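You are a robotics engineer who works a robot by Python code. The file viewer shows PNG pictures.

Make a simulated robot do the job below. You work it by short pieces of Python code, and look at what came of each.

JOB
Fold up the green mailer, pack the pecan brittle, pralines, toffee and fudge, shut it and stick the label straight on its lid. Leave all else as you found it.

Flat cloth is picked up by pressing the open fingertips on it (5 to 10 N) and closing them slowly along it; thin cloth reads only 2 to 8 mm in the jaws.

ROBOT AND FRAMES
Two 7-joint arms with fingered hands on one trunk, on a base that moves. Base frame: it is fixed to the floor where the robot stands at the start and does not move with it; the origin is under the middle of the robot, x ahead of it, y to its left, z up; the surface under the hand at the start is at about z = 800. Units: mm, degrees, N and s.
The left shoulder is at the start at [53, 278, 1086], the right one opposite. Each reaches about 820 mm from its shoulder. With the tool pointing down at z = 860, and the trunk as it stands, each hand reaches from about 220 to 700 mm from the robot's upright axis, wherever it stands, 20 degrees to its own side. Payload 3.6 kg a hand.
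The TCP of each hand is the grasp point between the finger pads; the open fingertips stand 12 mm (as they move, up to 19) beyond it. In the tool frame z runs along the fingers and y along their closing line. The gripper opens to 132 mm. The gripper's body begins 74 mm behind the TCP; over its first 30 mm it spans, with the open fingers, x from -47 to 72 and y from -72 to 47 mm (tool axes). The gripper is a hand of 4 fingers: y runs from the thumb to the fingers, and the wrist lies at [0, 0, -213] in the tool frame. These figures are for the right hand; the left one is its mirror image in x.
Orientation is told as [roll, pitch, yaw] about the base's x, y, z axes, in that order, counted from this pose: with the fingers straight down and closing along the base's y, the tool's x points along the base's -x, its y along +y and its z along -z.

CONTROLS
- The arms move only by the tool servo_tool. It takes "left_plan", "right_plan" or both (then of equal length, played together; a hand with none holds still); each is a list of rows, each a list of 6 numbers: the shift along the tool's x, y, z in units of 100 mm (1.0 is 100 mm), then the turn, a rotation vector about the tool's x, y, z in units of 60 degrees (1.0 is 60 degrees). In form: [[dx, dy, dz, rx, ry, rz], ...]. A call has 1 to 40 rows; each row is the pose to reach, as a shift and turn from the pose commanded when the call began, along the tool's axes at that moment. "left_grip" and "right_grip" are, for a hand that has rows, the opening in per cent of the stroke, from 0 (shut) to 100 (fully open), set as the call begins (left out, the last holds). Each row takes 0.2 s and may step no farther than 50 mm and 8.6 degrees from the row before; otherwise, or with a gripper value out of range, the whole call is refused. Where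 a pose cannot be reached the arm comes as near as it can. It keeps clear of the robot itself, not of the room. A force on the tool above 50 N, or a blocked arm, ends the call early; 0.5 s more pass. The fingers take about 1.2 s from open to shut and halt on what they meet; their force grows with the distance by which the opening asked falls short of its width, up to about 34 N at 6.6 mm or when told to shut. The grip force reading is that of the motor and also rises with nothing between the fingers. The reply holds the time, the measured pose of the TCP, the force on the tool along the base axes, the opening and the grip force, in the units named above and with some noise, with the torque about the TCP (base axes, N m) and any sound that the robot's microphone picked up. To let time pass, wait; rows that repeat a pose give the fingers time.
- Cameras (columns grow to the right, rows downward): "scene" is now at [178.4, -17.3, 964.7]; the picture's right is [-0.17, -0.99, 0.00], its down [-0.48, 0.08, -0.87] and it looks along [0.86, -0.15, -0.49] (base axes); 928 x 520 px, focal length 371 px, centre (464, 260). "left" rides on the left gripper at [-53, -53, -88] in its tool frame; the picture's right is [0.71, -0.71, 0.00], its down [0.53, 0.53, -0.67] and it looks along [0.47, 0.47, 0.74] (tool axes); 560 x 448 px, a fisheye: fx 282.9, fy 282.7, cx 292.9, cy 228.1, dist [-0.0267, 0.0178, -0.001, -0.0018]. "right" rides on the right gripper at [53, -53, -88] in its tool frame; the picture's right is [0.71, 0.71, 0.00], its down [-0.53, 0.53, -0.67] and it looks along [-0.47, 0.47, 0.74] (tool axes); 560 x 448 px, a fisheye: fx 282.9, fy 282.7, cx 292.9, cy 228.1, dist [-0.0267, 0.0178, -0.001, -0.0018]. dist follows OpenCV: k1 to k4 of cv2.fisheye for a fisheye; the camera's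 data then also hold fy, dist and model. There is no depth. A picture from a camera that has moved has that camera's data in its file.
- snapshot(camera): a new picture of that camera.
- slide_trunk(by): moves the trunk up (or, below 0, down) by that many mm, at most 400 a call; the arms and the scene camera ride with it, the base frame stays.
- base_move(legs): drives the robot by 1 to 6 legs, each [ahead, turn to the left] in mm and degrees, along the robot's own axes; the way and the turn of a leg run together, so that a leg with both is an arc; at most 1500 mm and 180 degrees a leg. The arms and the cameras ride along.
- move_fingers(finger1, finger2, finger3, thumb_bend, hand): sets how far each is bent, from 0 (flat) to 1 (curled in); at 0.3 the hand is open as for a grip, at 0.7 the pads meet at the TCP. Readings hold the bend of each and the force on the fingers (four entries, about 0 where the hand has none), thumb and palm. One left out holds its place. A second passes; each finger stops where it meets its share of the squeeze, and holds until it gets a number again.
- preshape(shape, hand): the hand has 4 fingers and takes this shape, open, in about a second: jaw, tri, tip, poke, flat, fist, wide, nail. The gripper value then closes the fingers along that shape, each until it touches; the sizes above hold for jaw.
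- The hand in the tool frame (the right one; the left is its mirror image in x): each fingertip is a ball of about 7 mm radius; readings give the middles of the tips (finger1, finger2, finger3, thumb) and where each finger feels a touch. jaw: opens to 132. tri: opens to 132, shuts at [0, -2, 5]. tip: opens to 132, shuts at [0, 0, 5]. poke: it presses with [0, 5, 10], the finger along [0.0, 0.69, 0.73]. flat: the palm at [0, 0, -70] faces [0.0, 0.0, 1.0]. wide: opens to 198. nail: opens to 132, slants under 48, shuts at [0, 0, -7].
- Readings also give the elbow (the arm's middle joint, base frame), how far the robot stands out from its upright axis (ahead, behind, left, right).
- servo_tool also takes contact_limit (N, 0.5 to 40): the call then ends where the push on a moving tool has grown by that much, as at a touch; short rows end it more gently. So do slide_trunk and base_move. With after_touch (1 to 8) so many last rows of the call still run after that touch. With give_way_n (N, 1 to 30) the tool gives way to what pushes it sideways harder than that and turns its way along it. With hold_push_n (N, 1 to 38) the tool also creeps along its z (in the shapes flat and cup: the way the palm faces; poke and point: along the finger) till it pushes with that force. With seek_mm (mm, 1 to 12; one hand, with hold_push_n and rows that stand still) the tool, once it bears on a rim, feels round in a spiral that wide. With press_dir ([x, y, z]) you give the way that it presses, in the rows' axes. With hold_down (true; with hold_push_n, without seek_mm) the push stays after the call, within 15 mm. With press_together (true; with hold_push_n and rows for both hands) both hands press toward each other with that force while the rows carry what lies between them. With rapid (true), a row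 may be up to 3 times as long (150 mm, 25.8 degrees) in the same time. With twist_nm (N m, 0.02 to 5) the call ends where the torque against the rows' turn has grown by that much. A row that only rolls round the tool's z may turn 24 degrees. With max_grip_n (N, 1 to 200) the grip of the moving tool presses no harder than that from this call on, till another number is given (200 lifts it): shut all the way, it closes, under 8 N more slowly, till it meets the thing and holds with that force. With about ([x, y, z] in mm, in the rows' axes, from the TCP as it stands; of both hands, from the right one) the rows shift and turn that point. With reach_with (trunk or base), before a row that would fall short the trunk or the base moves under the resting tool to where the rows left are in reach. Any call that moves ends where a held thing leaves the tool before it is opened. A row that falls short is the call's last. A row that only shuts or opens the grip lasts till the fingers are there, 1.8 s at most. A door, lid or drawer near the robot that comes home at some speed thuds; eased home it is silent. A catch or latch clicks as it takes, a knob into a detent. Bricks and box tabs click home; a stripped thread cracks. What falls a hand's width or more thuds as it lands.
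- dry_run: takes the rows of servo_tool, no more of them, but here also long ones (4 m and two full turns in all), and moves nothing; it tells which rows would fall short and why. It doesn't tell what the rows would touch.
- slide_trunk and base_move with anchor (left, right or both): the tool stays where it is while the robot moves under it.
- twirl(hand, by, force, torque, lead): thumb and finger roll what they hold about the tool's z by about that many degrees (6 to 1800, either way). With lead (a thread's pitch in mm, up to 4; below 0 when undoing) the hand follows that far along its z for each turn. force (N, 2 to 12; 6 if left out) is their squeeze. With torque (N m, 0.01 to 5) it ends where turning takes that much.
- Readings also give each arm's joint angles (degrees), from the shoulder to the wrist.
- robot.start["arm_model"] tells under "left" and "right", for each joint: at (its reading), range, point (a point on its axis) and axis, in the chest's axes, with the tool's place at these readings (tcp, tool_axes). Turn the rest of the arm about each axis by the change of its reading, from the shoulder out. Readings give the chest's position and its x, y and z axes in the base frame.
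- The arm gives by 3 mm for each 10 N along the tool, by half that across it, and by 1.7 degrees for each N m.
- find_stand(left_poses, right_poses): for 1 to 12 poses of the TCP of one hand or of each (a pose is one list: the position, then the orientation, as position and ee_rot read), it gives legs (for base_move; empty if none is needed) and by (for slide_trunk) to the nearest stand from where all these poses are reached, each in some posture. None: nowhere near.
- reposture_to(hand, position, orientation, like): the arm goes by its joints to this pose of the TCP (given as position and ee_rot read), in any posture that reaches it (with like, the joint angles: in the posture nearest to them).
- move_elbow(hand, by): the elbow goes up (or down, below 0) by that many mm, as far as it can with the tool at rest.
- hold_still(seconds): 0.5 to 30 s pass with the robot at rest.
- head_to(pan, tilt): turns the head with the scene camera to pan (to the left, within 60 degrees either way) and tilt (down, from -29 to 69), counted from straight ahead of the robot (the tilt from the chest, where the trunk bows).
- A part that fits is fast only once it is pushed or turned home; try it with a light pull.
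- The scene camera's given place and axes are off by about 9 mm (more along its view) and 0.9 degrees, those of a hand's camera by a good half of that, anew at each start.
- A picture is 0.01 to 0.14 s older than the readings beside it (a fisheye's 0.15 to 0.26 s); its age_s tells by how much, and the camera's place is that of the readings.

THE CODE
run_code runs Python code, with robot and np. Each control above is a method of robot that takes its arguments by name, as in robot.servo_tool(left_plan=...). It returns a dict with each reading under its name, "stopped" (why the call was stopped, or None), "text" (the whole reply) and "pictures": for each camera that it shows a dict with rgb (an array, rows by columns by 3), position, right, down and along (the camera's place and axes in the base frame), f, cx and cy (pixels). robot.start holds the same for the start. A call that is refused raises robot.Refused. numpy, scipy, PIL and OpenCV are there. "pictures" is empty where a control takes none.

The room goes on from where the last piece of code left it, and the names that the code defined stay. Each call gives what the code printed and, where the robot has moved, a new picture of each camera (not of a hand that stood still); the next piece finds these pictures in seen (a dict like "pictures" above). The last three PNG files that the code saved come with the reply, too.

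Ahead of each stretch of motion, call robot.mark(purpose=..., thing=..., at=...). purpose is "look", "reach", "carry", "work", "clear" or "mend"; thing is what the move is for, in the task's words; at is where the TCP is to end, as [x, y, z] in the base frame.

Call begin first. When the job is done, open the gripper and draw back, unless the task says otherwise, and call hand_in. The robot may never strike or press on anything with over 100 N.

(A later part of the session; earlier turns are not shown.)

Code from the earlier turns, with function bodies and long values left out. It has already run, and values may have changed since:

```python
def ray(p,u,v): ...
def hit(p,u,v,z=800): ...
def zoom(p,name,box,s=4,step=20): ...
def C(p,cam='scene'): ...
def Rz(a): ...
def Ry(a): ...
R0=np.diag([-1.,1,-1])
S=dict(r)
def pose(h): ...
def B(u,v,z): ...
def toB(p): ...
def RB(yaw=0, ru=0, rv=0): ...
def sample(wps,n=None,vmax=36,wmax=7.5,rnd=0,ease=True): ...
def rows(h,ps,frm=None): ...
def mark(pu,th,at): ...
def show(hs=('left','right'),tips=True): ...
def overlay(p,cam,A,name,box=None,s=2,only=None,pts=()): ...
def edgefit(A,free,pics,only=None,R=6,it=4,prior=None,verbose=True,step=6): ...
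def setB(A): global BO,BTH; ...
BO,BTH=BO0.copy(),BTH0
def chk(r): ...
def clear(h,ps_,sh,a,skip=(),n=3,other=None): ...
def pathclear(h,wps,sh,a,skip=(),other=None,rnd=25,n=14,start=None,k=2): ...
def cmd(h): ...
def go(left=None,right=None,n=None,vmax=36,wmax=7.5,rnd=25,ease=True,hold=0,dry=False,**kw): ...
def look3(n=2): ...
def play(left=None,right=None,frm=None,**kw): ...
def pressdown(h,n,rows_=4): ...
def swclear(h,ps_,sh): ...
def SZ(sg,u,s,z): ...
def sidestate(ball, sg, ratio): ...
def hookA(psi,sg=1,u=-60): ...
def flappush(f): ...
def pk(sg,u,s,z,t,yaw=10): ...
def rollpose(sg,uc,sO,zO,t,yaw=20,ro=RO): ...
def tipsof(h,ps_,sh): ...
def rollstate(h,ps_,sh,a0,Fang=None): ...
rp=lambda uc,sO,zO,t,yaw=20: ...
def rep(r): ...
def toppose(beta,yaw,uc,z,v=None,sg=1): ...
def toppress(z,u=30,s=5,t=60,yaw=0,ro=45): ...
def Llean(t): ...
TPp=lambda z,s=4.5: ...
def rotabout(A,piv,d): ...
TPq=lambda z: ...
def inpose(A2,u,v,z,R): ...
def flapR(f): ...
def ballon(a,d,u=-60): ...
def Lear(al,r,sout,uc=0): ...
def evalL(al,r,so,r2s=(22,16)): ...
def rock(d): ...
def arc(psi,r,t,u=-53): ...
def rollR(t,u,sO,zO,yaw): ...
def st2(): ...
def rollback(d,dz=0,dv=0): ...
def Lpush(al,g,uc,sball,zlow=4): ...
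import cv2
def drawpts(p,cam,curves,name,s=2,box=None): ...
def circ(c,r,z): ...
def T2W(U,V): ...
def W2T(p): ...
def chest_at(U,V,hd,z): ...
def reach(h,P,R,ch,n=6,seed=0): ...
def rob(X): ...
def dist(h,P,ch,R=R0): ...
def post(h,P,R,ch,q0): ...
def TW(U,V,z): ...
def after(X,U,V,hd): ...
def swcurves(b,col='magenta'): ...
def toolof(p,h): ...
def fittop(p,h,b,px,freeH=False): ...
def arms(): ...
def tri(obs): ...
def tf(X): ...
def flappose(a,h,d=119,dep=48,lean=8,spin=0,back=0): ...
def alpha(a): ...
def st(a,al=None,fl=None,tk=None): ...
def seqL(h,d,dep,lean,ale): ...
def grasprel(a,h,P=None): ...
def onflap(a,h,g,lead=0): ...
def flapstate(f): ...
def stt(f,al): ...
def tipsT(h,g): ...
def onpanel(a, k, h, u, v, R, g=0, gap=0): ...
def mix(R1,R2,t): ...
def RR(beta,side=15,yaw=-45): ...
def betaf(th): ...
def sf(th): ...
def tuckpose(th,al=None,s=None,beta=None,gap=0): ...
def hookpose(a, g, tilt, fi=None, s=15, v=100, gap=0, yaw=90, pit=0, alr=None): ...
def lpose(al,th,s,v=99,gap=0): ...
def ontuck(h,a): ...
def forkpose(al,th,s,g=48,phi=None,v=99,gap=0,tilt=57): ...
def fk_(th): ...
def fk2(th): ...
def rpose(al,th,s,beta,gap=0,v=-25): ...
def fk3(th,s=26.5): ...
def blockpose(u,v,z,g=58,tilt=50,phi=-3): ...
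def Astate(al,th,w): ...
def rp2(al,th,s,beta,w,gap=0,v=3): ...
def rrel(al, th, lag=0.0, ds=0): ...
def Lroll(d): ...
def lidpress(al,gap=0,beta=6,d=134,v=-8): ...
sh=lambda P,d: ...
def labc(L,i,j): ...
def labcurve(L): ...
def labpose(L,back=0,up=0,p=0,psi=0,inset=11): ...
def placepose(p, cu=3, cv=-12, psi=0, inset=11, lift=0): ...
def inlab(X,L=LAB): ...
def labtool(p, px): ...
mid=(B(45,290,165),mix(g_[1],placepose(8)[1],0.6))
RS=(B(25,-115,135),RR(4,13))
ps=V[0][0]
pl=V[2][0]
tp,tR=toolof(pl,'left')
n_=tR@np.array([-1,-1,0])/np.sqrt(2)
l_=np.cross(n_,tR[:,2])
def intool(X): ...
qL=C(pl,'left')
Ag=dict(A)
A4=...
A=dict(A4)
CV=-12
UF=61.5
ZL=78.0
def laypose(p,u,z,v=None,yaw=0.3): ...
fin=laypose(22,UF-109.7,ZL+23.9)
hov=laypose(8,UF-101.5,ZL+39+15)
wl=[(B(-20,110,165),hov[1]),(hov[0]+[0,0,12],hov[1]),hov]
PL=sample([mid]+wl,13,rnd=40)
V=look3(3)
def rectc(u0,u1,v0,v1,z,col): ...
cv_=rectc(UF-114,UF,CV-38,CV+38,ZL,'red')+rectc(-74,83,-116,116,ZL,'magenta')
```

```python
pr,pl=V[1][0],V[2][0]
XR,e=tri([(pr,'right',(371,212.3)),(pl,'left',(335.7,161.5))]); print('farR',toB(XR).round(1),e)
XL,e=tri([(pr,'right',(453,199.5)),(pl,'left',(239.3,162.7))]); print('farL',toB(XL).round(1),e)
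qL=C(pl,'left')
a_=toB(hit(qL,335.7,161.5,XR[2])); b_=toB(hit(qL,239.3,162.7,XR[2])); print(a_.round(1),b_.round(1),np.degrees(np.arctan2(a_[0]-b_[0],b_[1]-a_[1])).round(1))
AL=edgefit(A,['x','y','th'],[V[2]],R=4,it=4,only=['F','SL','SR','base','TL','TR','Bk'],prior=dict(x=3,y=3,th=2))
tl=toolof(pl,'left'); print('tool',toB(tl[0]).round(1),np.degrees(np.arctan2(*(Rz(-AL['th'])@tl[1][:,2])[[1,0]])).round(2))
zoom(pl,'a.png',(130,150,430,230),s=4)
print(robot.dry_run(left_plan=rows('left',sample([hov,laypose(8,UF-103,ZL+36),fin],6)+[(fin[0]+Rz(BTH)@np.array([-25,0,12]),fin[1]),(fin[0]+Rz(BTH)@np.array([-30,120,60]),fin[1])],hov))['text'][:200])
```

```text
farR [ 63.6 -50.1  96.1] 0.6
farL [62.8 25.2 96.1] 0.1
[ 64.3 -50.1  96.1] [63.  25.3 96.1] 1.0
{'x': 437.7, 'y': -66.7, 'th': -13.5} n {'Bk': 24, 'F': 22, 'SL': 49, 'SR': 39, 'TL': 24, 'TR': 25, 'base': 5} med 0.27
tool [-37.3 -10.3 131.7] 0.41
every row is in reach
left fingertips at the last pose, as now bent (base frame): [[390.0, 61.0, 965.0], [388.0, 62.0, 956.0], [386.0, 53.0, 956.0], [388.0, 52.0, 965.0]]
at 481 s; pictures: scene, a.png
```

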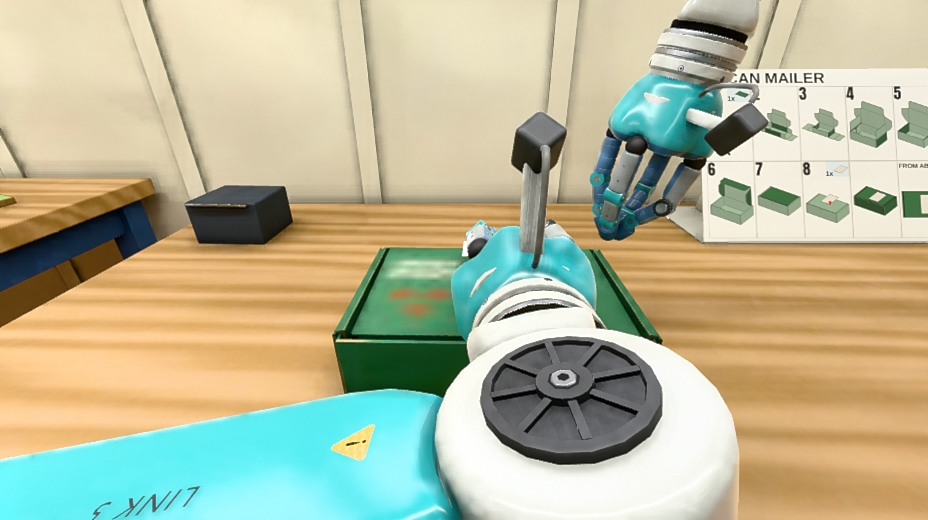

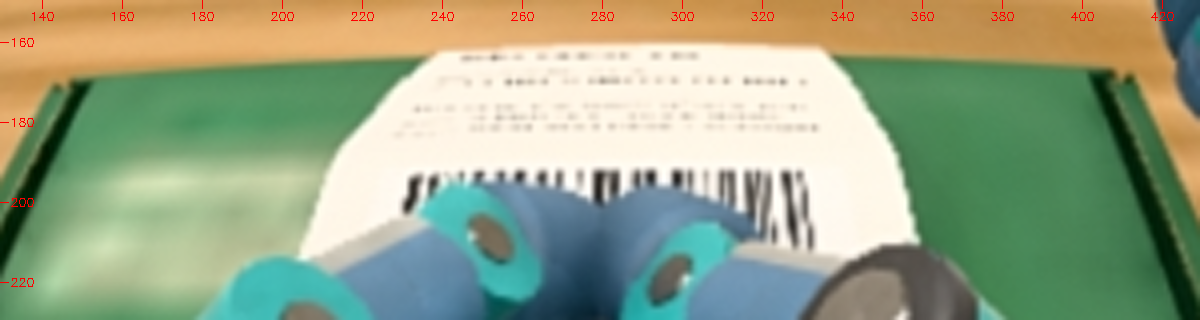

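```python
PL=[laypose(8,-40.7,ZL+50,yaw=0.15),laypose(8,-41.7,ZL+42,yaw=0),laypose(8.3,-42,ZL+36,yaw=-0.1),laypose(11,-43.7,ZL+32.5,yaw=-0.1),laypose(15,-45,ZL+29,yaw=-0.1),laypose(19,-45.5,ZL+26.2,yaw=-0.1),laypose(21.3,-45.6,ZL+24.8,yaw=-0.1),laypose(22,-45.6,ZL+24.4,yaw=-0.1)]
Rv=RR(2,8)
def rlid(u,v,gap,R=None): return onpanel(st(A,0),'lid','right',157.5+82.6-u,v,Rv if R is None else R,1,gap)
rt=rlid(45,CV,9)
PR=sample([RS,(B(42,-45,130),Rv),rt],8,rnd=25)
print(clear('right',rt,1,A,n=2,other=('left',PL[-1],0)),toB(rt[0]).round(1))
print(robot.dry_run(left_plan=rows('left',PL,hov),right_plan=rows('right',PR,RS))['text'][:60])
mark('carry','label',PL[-1][0])
play(left=PL,right=PR,frm={'left':hov,'right':RS})
show()
V=look3(3)
cv_=rectc(60.5-112,60.5,CV-38,CV+38,ZL,'red')+rectc(-74,83,-116,116,ZL,'magenta')
drawpts(V[2][0],'left',cv_,'a.png',s=3,box=(70,60,500,310)); drawpts(V[1][0],'right',cv_,'b.png',s=2.0 and 2,box=(60,0,520,330))
```

```text
[(9.2, 'lid', 'tip3'), (27.4, 'Bk', 'f2l2')] [ 44.8 -12.7 100.6]
every row is in reach
left fingertips at the last pose, as n
t 483.6 stopped None
left B [-46.  -10.5 102.3] eulB [-59.9 -41.2  69.3] F_B [-0.2 -0.6 -0.2] T [0.01 0.01 0.  ] open 3.0 gf 8.2 ff [12.0, 8.4, 7.6, 0.0, 0.0, 0.0]
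   tipsB [[-40.8, -6.5, 104.2], [-44.2, -5.7, 96.1], [-43.5, -15.4, 96.1], [-40.0, -14.9, 105.4]] j [37.5, 3.2, -65.9, 101.4, -31.5, -90.7, -153.7]
right B [ 45.9 -14.2  97.3] eulB [  7.    4.2 -44.2] F_B [ 0.2 -1.   0.4] T [ 0.01 -0.03  0.01] open 0.0 gf 20.4 ff [0.0, 0.0, 0.1, 0.0, 0.0, 0.0]
   tipsB [[41.7, -9.3, 91.2], [48.9, -10.2, 93.3], [50.5, -17.8, 91.8], [42.7, -16.2, 91.5]] j [87.1, 23.7, -85.2, 63.3, 96.6, -69.9, 11.7]
   | left_touch: [[-2.9, 0.6, 4.0], [-1.3, 4.1, 4.9], [3.4, -1.0, 4.6], -]
at 484 s; pictures: scene, right, left, a.png, b.png
```

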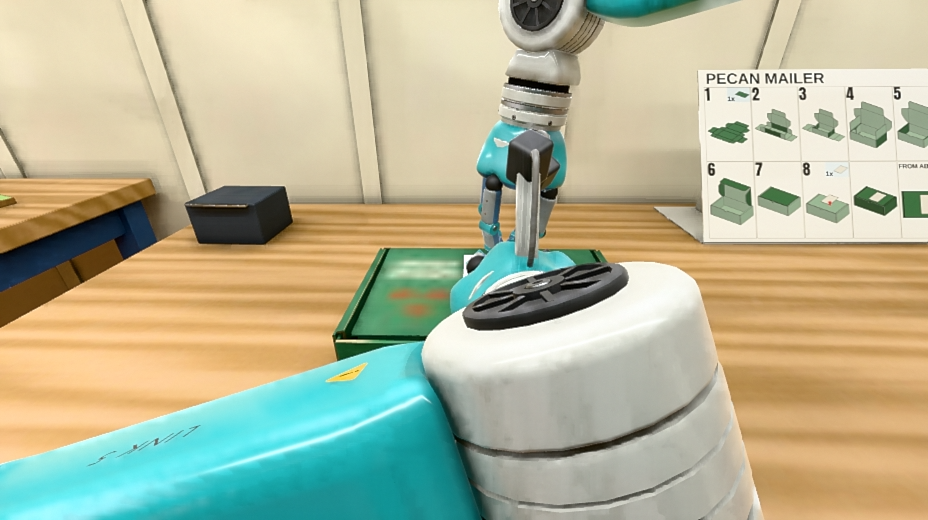

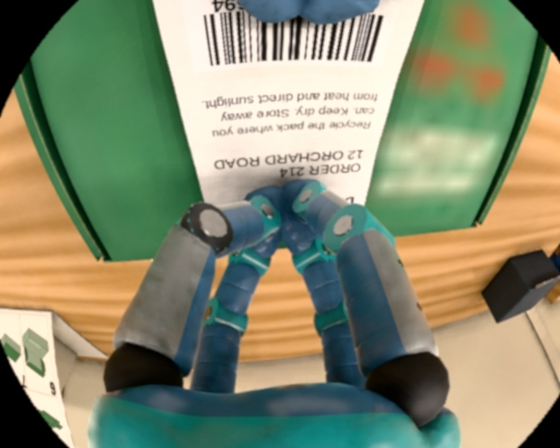

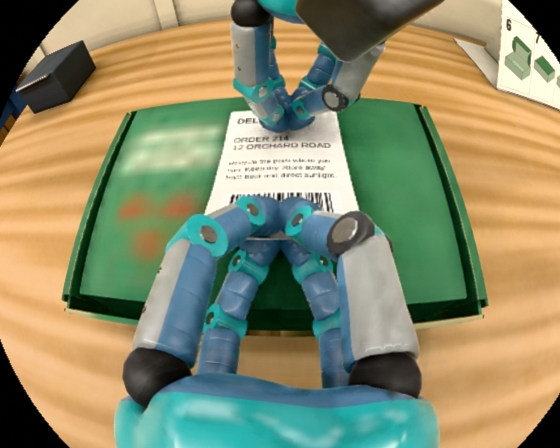

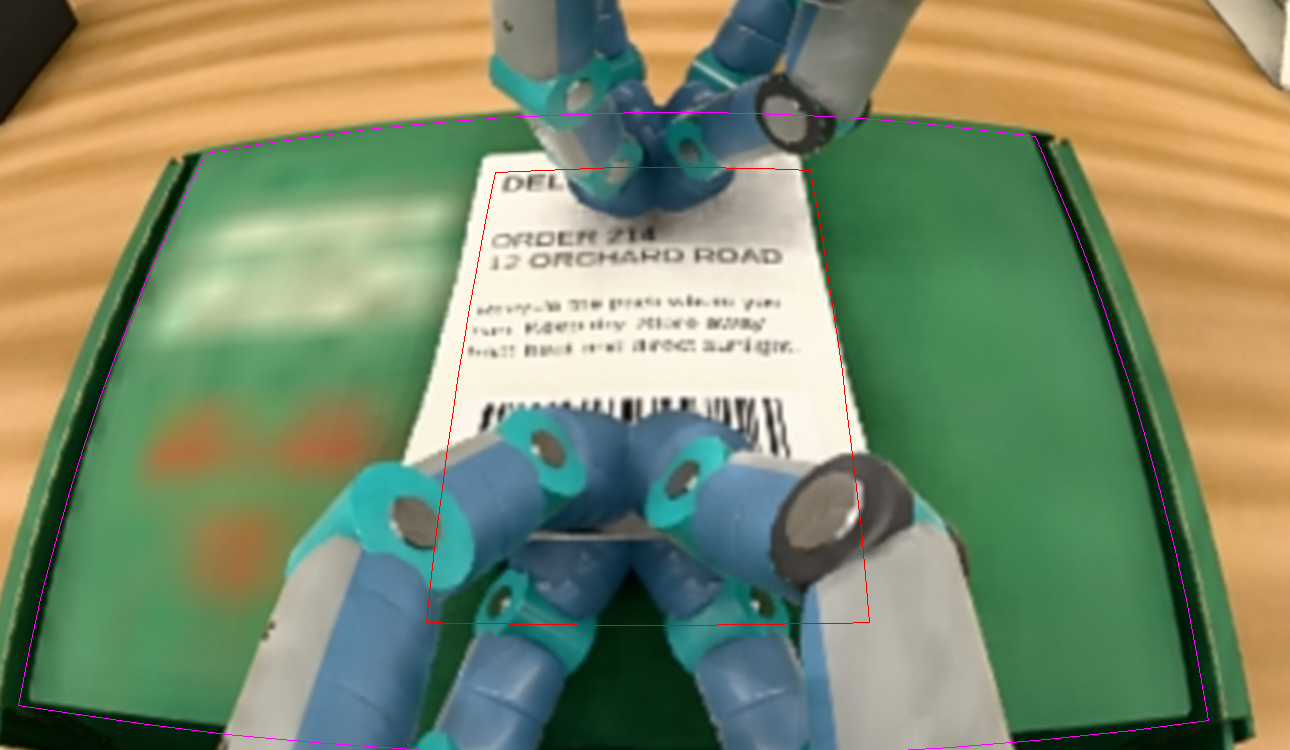

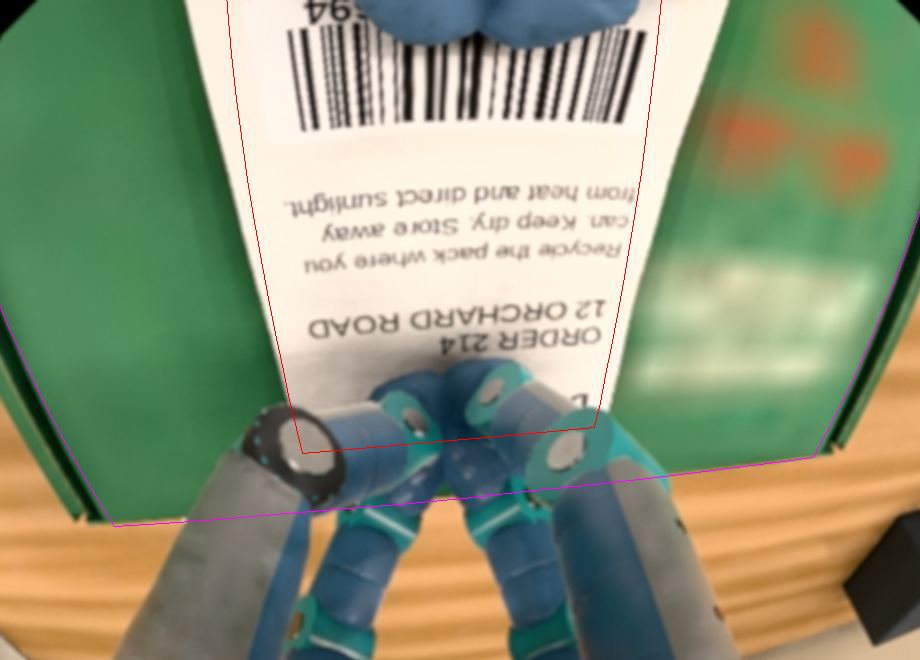

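```python
r1=rlid(45,CV,2.5)
mark('work','label',rlid(45,CV,0)[0])
chk(play(right=[(0.5*(rt[0]+r1[0]),Rv),r1],frm={'right':rt}))
pressdown('right',6,4)
show()
V=look3(2)
drawpts(V[2][0],'left',cv_,'a.png',s=3,box=(70,60,500,310))
```

```text
t 485.8 stopped None
left B [-45.6 -10.6 102.8] eulB [-60.1 -41.2  69.5] F_B [ 0.2  0.8 -0.6] T [0.01 0.02 0.  ] open 3.0 gf 8.2 ff [11.7, 8.1, 8.2, 0.0, 0.0, 0.0]
   tipsB [[-40.4, -6.6, 104.8], [-43.7, -5.8, 96.6], [-43.0, -15.5, 96.6], [-40.7, -14.6, 104.9]] j [37.6, 3.2, -65.9, 101.2, -31.4, -90.6, -153.6]
right B [ 43.1 -13.   94.1] eulB [  7.4   4.2 -44.3] F_B [-1.  -1.2  7.5] T [-0.    0.05  0.  ] open 0.0 gf 20.1 ff [0.0, 0.0, 0.0, 0.0, 0.0, 0.0]
   tipsB [[39.0, -8.1, 88.0], [46.2, -9.0, 90.1], [47.8, -16.5, 88.6], [40.0, -15.0, 88.3]] j [86.7, 23.3, -85.1, 62.7, 96.3, -69.5, 11.5]
   | left_mean force: [0.0, -0.28, 0.2] | left_touch: [[-2.7, -0.3, 4.5], [-1.4, 3.8, 5.1], [4.3, -0.8, 4.1], -] | right_mean force: [-0.29, -0.61, 5.71]
at 486 s; pictures: scene, right, a.png
```

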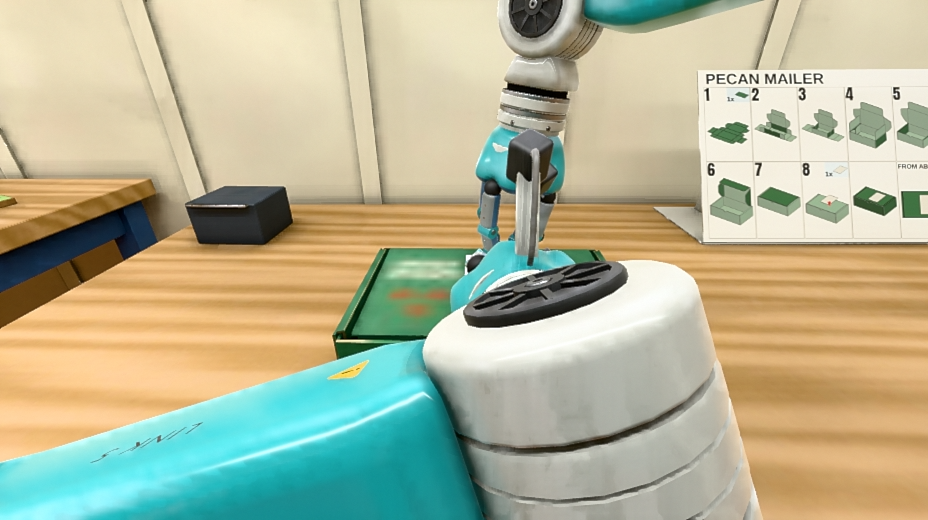

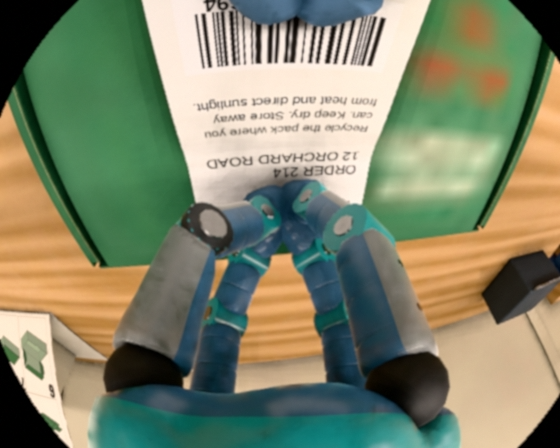

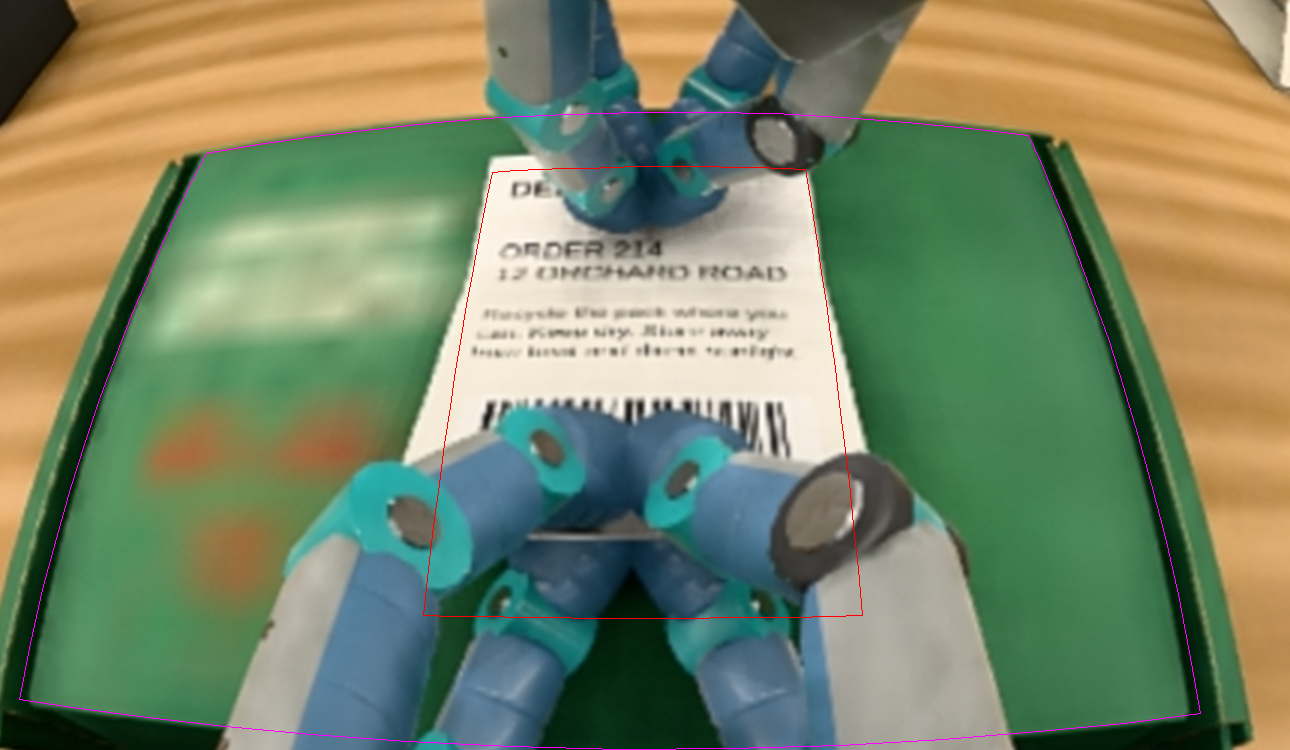

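```python
import inspect
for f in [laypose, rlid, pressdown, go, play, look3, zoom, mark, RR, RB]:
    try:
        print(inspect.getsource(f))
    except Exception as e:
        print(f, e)
print(pose('left'), cmd('left'))
print(pose('right'), cmd('right'))
print(fin)
P3 = look3()
from PIL import Image
for p,n in zip(P3,['scene','right','left']):
    Image.fromarray(p['rgb']).save(f'/tmp/now_{n}.png')
```

```text
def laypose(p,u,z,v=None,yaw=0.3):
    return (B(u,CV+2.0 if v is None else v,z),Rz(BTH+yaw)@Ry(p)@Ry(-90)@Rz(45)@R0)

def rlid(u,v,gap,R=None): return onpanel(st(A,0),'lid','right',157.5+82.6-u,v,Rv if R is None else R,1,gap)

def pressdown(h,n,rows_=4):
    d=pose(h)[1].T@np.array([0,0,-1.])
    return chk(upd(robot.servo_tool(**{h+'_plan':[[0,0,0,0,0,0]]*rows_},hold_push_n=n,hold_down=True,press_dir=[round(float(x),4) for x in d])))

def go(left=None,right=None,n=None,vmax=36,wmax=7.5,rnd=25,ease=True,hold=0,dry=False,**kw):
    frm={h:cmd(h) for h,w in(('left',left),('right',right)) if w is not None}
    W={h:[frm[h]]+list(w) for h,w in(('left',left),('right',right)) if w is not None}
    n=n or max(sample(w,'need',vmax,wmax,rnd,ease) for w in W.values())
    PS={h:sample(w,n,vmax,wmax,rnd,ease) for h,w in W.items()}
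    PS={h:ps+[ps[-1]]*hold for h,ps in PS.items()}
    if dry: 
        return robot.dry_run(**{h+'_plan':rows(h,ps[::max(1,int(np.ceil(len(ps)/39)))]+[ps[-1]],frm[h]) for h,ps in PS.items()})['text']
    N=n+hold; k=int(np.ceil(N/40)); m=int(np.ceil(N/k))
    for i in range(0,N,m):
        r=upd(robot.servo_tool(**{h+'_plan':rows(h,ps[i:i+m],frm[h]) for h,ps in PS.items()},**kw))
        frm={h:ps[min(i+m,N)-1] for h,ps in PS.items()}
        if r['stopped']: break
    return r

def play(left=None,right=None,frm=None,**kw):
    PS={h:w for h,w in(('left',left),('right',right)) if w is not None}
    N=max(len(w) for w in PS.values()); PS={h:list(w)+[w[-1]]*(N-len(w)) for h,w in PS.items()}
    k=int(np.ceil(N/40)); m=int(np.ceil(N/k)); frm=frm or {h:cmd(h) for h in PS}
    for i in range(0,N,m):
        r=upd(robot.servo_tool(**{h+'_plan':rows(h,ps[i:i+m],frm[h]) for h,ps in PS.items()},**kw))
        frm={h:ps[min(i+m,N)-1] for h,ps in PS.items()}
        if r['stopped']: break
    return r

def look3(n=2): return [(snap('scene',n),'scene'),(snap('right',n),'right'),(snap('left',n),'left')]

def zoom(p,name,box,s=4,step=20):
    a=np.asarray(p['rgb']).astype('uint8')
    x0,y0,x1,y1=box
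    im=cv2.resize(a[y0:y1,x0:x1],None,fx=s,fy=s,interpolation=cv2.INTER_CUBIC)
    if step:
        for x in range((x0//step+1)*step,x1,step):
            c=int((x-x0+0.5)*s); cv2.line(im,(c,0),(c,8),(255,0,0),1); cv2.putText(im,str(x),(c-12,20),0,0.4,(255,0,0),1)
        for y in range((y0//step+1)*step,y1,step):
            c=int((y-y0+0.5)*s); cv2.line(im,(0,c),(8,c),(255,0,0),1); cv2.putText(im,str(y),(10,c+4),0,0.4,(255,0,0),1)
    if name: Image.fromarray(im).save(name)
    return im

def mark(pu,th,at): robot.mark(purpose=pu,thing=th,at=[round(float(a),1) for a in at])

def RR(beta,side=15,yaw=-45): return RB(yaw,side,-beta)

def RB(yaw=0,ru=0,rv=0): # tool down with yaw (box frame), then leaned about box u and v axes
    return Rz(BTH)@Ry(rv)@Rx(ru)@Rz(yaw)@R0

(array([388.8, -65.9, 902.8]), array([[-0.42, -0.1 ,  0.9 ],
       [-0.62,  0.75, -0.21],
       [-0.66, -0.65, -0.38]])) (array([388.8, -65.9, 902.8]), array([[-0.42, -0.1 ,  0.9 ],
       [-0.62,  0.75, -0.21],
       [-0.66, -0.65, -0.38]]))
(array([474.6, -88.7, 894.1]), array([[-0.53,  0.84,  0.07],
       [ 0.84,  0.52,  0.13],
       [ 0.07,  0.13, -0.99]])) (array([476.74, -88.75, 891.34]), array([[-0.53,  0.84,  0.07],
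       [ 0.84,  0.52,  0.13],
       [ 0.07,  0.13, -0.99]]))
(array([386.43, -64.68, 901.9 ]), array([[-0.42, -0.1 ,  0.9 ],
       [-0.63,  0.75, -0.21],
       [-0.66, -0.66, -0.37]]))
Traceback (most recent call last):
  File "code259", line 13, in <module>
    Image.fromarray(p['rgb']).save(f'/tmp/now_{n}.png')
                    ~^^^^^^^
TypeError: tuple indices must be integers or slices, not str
at 486 s; pictures: scene
```

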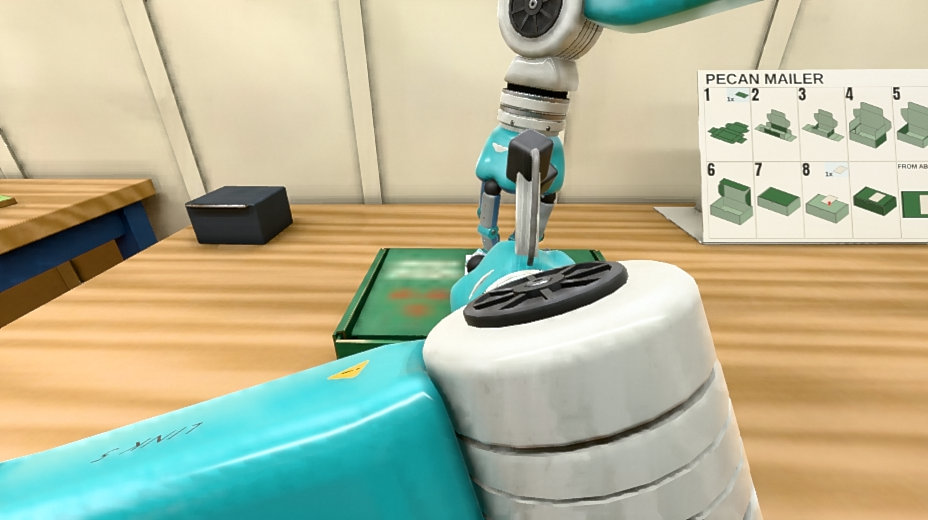

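```python
for (p,n) in P3[1:]:
    im=cv2.resize(np.asarray(p['rgb']).astype('uint8'),None,fx=2,fy=2,interpolation=cv2.INTER_CUBIC)
    Image.fromarray(im).save(f'/tmp/now_{n}.png')
print(toB(pose('left')[0]), toB(pose('right')[0]), toB(fin[0]))
print(S.keys() if hasattr(S,'keys') else S)
```

```text
[-45.61 -10.64 102.8 ] [ 43.13 -12.96  94.1 ] [-48.2 -10.  101.9]
dict_keys(['stopped', 'text', 'time_s', 'left_position', 'left_ee_rot', 'left_wrist_force', 'left_torque', 'left_opening', 'left_grasp_force', 'left_shape', 'left_bend', 'left_finger forces', 'left_fingertips', 'left_joint angles', 'left_elbow', 'right_position', 'right_ee_rot', 'right_wrist_force', 'right_torque', 'right_opening', 'right_grasp_force', 'right_shape', 'right_bend', 'right_finger forces', 'right_fingertips', 'right_joint angles', 'right_elbow', 'trunk travel left (down, up)', 'robot x, y, heading', 'stands out', 'chest position', 'chest axes', 'head pan, tilt', 'pictures', "left joints allow a turn about the tool's z of", "right joints allow a turn about the tool's z of", 'left_mean force', 'left_still pressing with', 'left_touch', 'right_mean force', 'right_touch', 'stopped in row 8 (right hand)', 'cut short', 'stopped in row 4 (left hand)', 'right hand out of reach, approached as far as the arm can', 'right_still pressing with', 'stopped in row 11 (left hand)', 'heard', 'stopped in row 6 (right hand)', 'stopped in row 2 (right hand)', 'stopped in row 3 (left hand)', 'stopped in row 2 (left hand)', 'stopped in row 5 (right hand)'])
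at 486 s; pictures: now_right.png, now_left.png
```

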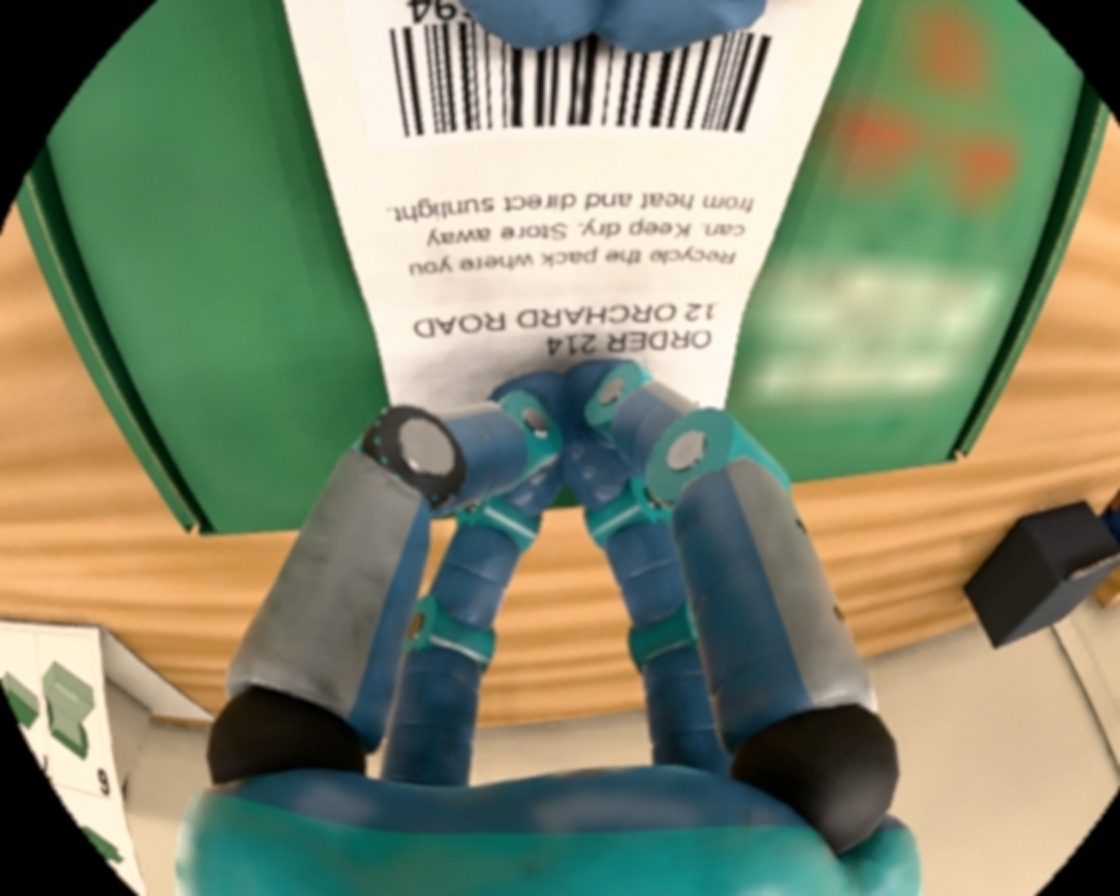

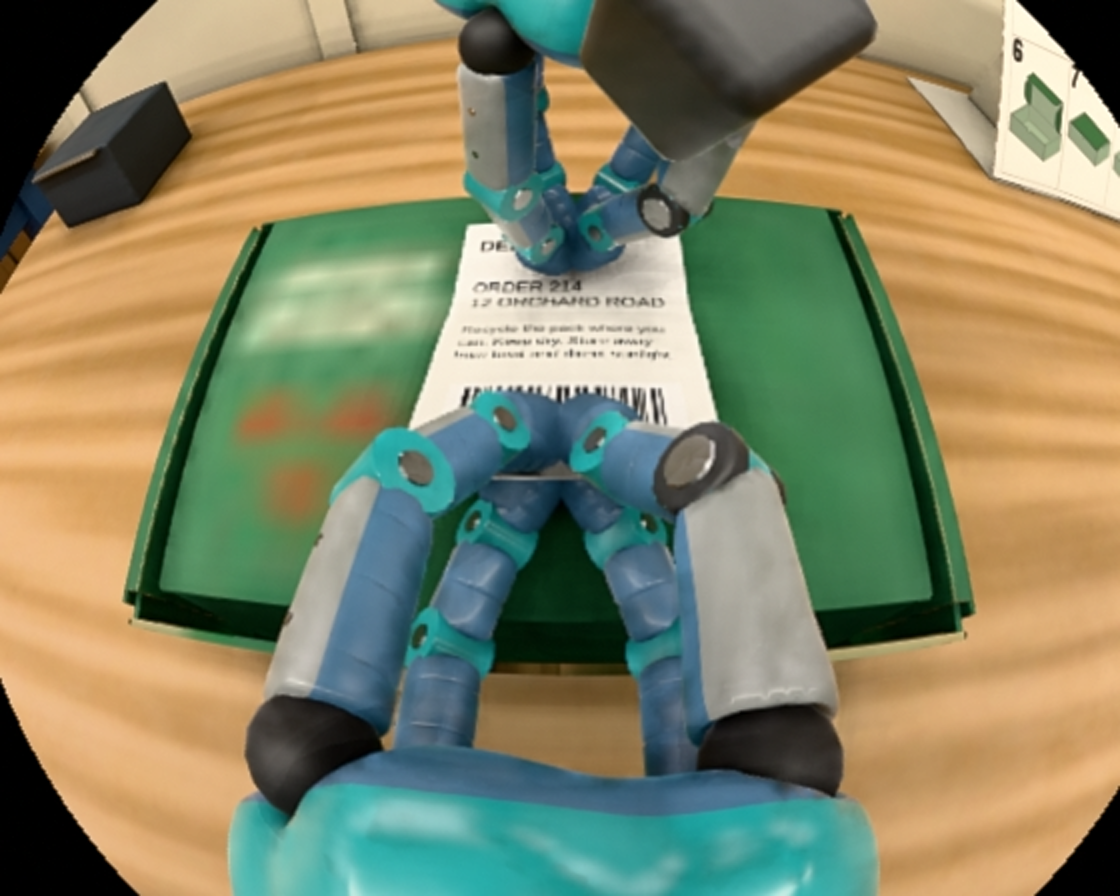

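```python
p0,Rl=cmd('left')
def dB(u,v,z): return Rz(BTH)@np.array([u,v,z],float)
seq=[(p0+dB(-1,0,2.5),Rl),(p0+dB(-3,0,5),Rl),(p0+dB(-9,0,7),Rl),(p0+dB(-17,0,10),Rl),(p0+dB(-25,0,13),Rl),(p0+dB(-29,0,15),Rl)]
for s in seq: print(toB(s[0]).round(1), clear('left',s,14,st(A,0),n=3))
print(robot.dry_run(left_plan=rows('left',seq,(p0,Rl)))['text'])
```

```text
[-46.6 -10.6 105.3] [(1.5, 'lid', 'f2l1'), (2.0, 'tuck', 'f2l1'), (3.1, 'F', 'f2l1')]
[-48.6 -10.6 107.8] [(4.0, 'lid', 'f2l1'), (4.4, 'tuck', 'f2l1'), (5.6, 'F', 'f2l1')]
[-54.6 -10.6 109.8] [(6.3, 'lid', 'f2l1'), (6.3, 'tuck', 'f2l1'), (7.2, 'F', 'f2l1')]
[-62.6 -10.6 112.8] [(9.9, 'F', 'f2l1'), (9.9, 'lid', 'f2l2'), (9.9, 'tuck', 'f2l2')]
[-70.6 -10.6 115.8] [(12.7, 'F', 'f2l1'), (15.1, 'lid', 'f2l2'), (15.1, 'tuck', 'f2l2')]
[-74.6 -10.6 117.8] [(14.8, 'F', 'f2l2'), (18.2, 'lid', 'f2l2'), (18.2, 'tuck', 'f2l2')]
every row is in reach
left fingertips at the last pose, as now bent (base frame): [[366.0, -56.0, 920.0], [364.0, -55.0, 911.0], [362.0, -65.0, 911.0], [364.0, -65.0, 920.0]]
at 486 s; pictures: scene
```

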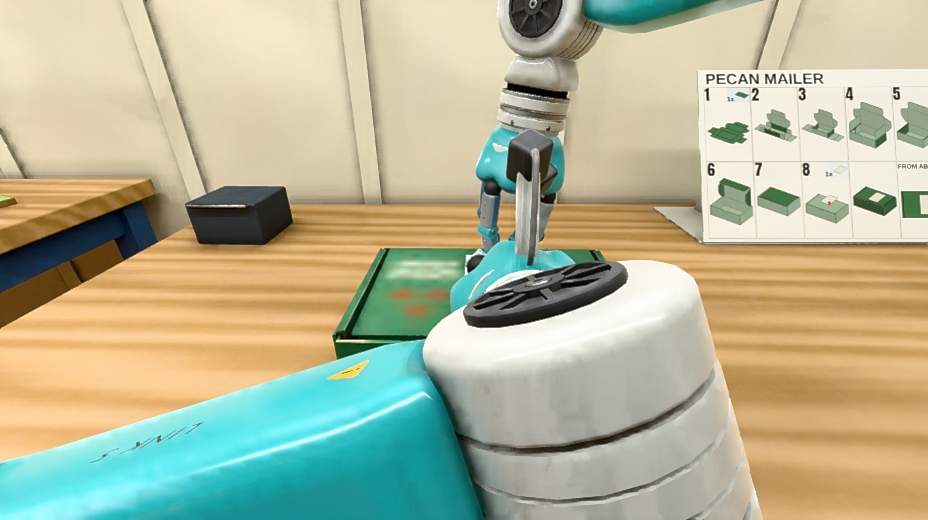

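```python
seq=[(p0+dB(0.5,0,2),Rl),(p0+dB(-1,0,4.5),Rl),(p0+dB(-7,0,6.5),Rl),(p0+dB(-15,0,9),Rl),(p0+dB(-23,0,12),Rl),(p0+dB(-28,0,14),Rl)]
mark('clear','label',seq[-1][0])
r=play(left=seq,frm={'left':(p0,Rl)},left_grip=14)
show()
P3=look3()
for (p,n) in P3[1:]:
    im=cv2.resize(np.asarray(p['rgb']).astype('uint8'),None,fx=2,fy=2,interpolation=cv2.INTER_CUBIC)
    Image.fromarray(im).save(f'/tmp/now_{n}.png')
```

```text
t 488.1 stopped None
left B [-74.4 -10.4 115.7] eulB [-60.1 -41.2  69.5] F_B [ 0.1  0.4 -0.8] T [-0.03  0.01 -0.01] open 18.2 gf 0.0 ff [0.0, 0.1, 0.4, 0.0, 0.0, 0.0]
   tipsB [[-65.6, 1.5, 124.5], [-73.9, 0.9, 103.3], [-73.6, -21.0, 104.0], [-65.4, -21.7, 123.6]] j [35.9, 2.5, -67.4, 106.6, -33.5, -95.5, -156.0]
right B [ 44.4 -11.2  94.8] eulB [  7.1   4.3 -44.1] F_B [-0.9 -0.3  6. ] T [-0.    0.05  0.01] open 0.0 gf 20.0 ff [0.1, 0.1, 0.1, 0.1, 0.0, 0.0]
   tipsB [[40.1, -6.4, 88.7], [47.4, -7.3, 90.8], [49.0, -14.8, 89.3], [41.2, -13.3, 89.0]] j [86.8, 23.3, -85.1, 62.8, 96.4, -69.7, 11.6]
   | left_touch: [-, -, [11.4, -4.1, 4.8], -]
at 488 s; pictures: scene, left, now_right.png, now_left.png
```

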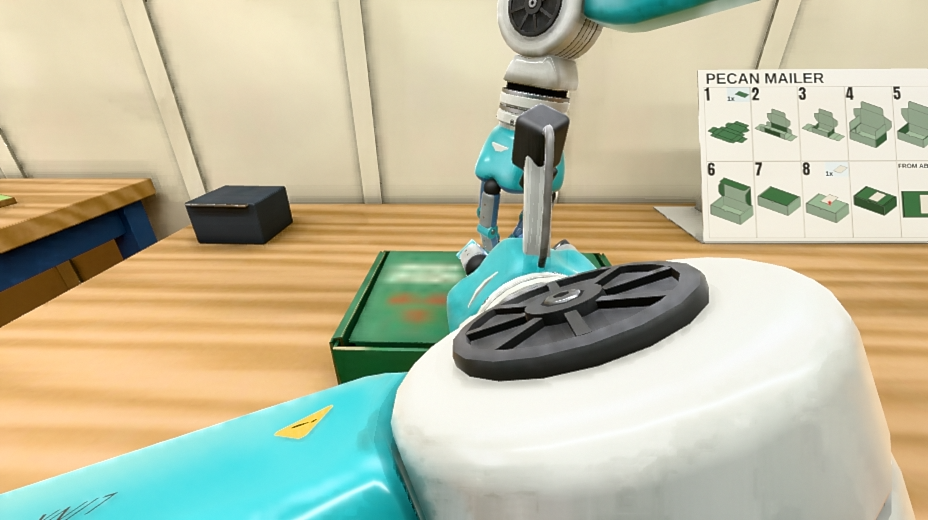

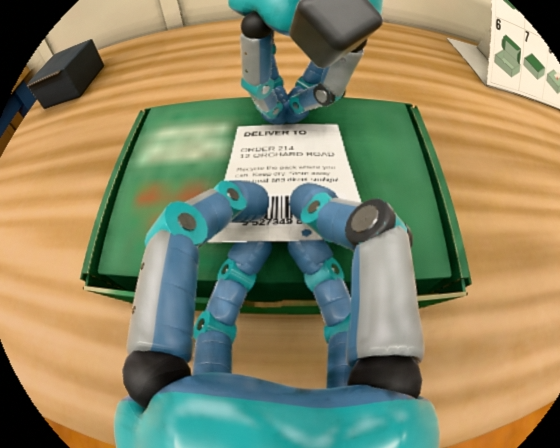

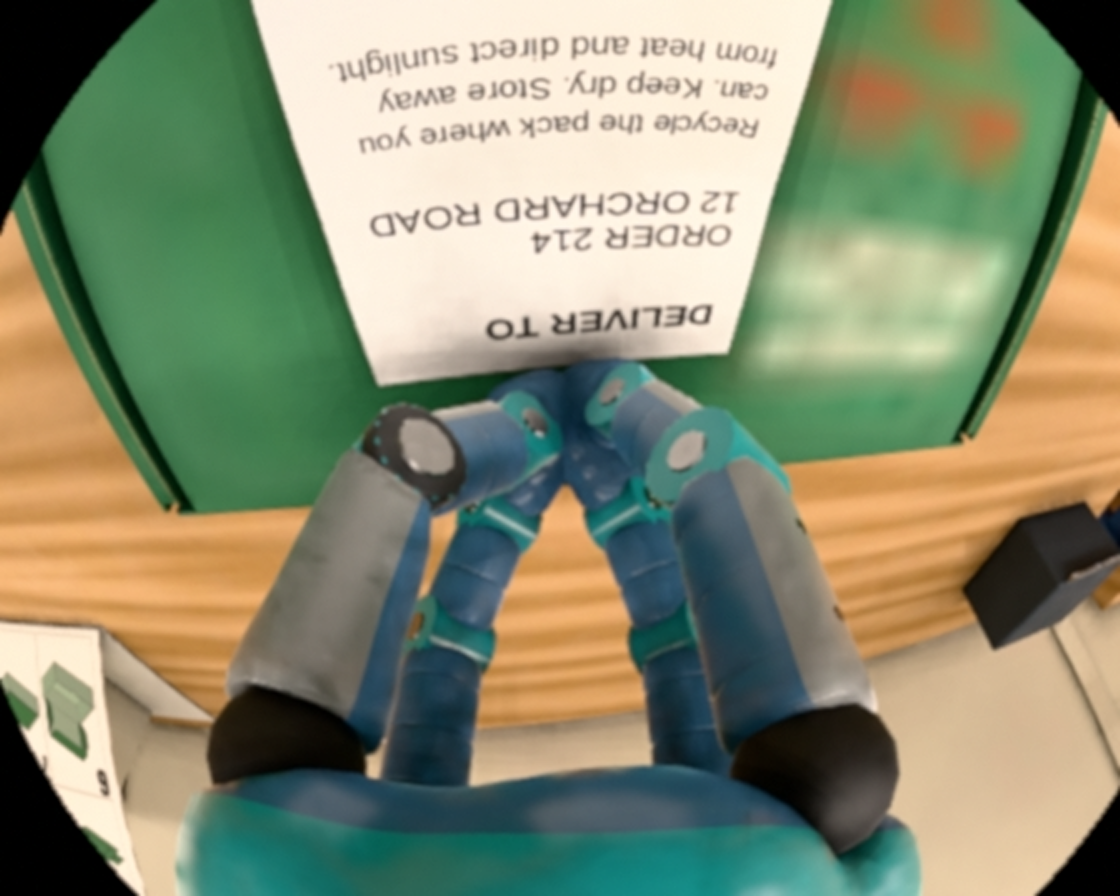

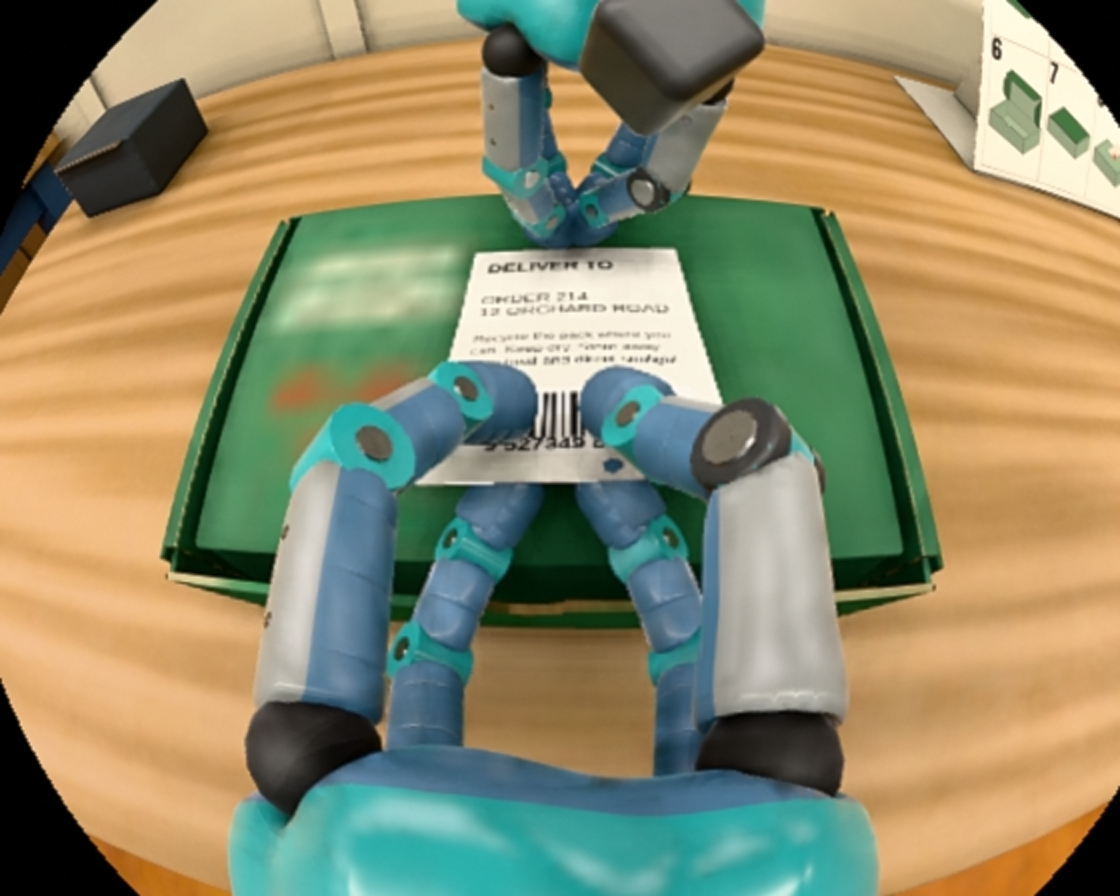

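```python
print(S['text'])
print(A)
P3=look3(4)
zoom(P3[2][0],'/tmp/l.png',(180,100,400,290),5)
zoom(P3[1][0],'/tmp/r.png',(100,0,460,230),3)
```

```text
time_s: 488.1
left_position: [360.9, -59.0, 915.7]
left_ee_rot: [-60.1, -41.2, 56.1]
left_wrist_force: [0.2, 0.4, -0.8]
left_torque: [-0.03, 0.02, -0.01]
left_opening: 18.2
left_grasp_force: 0.0
left_shape: jaw
left_bend: [0.64, 0.64, 0.65, 0.64]
left_finger forces: [0.0, 0.1, 0.4, 0.0, 0.0, 0.0]
left_fingertips: [[-16.5, 0.4, 4.9], [0.1, 16.0, 5.1], [15.0, -0.1, 5.0], [0.4, -15.6, 5.3]]
left_touch: [-, -, [11.4, -4.1, 4.8], -]
left_joint angles: [35.9, 2.5, -67.4, 106.6, -33.5, -95.5, -156.0]
left_elbow: [204.6, 260.2, 913.2]
right_position: [476.2, -87.3, 894.8]
right_ee_rot: [7.1, 4.3, -57.5]
right_wrist_force: [-0.9, -0.1, 6.0]
right_still pressing with: 6
right_torque: [0.01, 0.05, 0.01]
right_opening: 0.0
right_grasp_force: 20.0
right_shape: jaw
right_bend: [0.69, 0.71, 0.7, 0.7]
right_finger forces: [0.1, 0.1, 0.1, 0.1, 0.0, 0.0]
right_fingertips: [[5.9, -0.3, 6.6], [0.3, 4.4, 4.6], [-6.2, 0.0, 5.1], [0.4, -4.4, 5.3]]
right_joint angles: [86.8, 23.3, -85.1, 62.8, 96.4, -69.7, 11.6]
right_elbow: [241.2, -289.4, 1165.6]
left joints allow a turn about the tool's z of: [90.0, -50.0]
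trunk travel left (down, up): [-445.0, 231.0]
robot x, y, heading: [-57.2, 57.4, -11.5]
stands out: [593.0, 261.0, 344.0, 358.0]
chest position: [-49.8, 56.1, 1166.4]
chest axes: [[0.9801, -0.1974, -0.0226], [0.1975, 0.9803, 0.0], [0.0222, -0.0045, 0.9997]]
head pan, tilt: [0.1, 26.1]
{'x': 435.6370668066932, 'y': -66.11067036455351, 'th': -13.384465612815875, 'F': 83.67064278172664, 'Bk': 88.3, 'lid': 92.3, 'eFL': 90, 'eFR': 90, 'dR': 88, 'dL': 88, 'eBL': 90, 'eBR': 90, 'tuck': 85, 'SL': 90, 'TL': 88, 'IL': 92, 'roll': 0, 'z': 800, 'pitch': 0, 'SR': 90, 'TR': 88, 'IR': 92}
at 488 s; pictures: l.png, r.png
```

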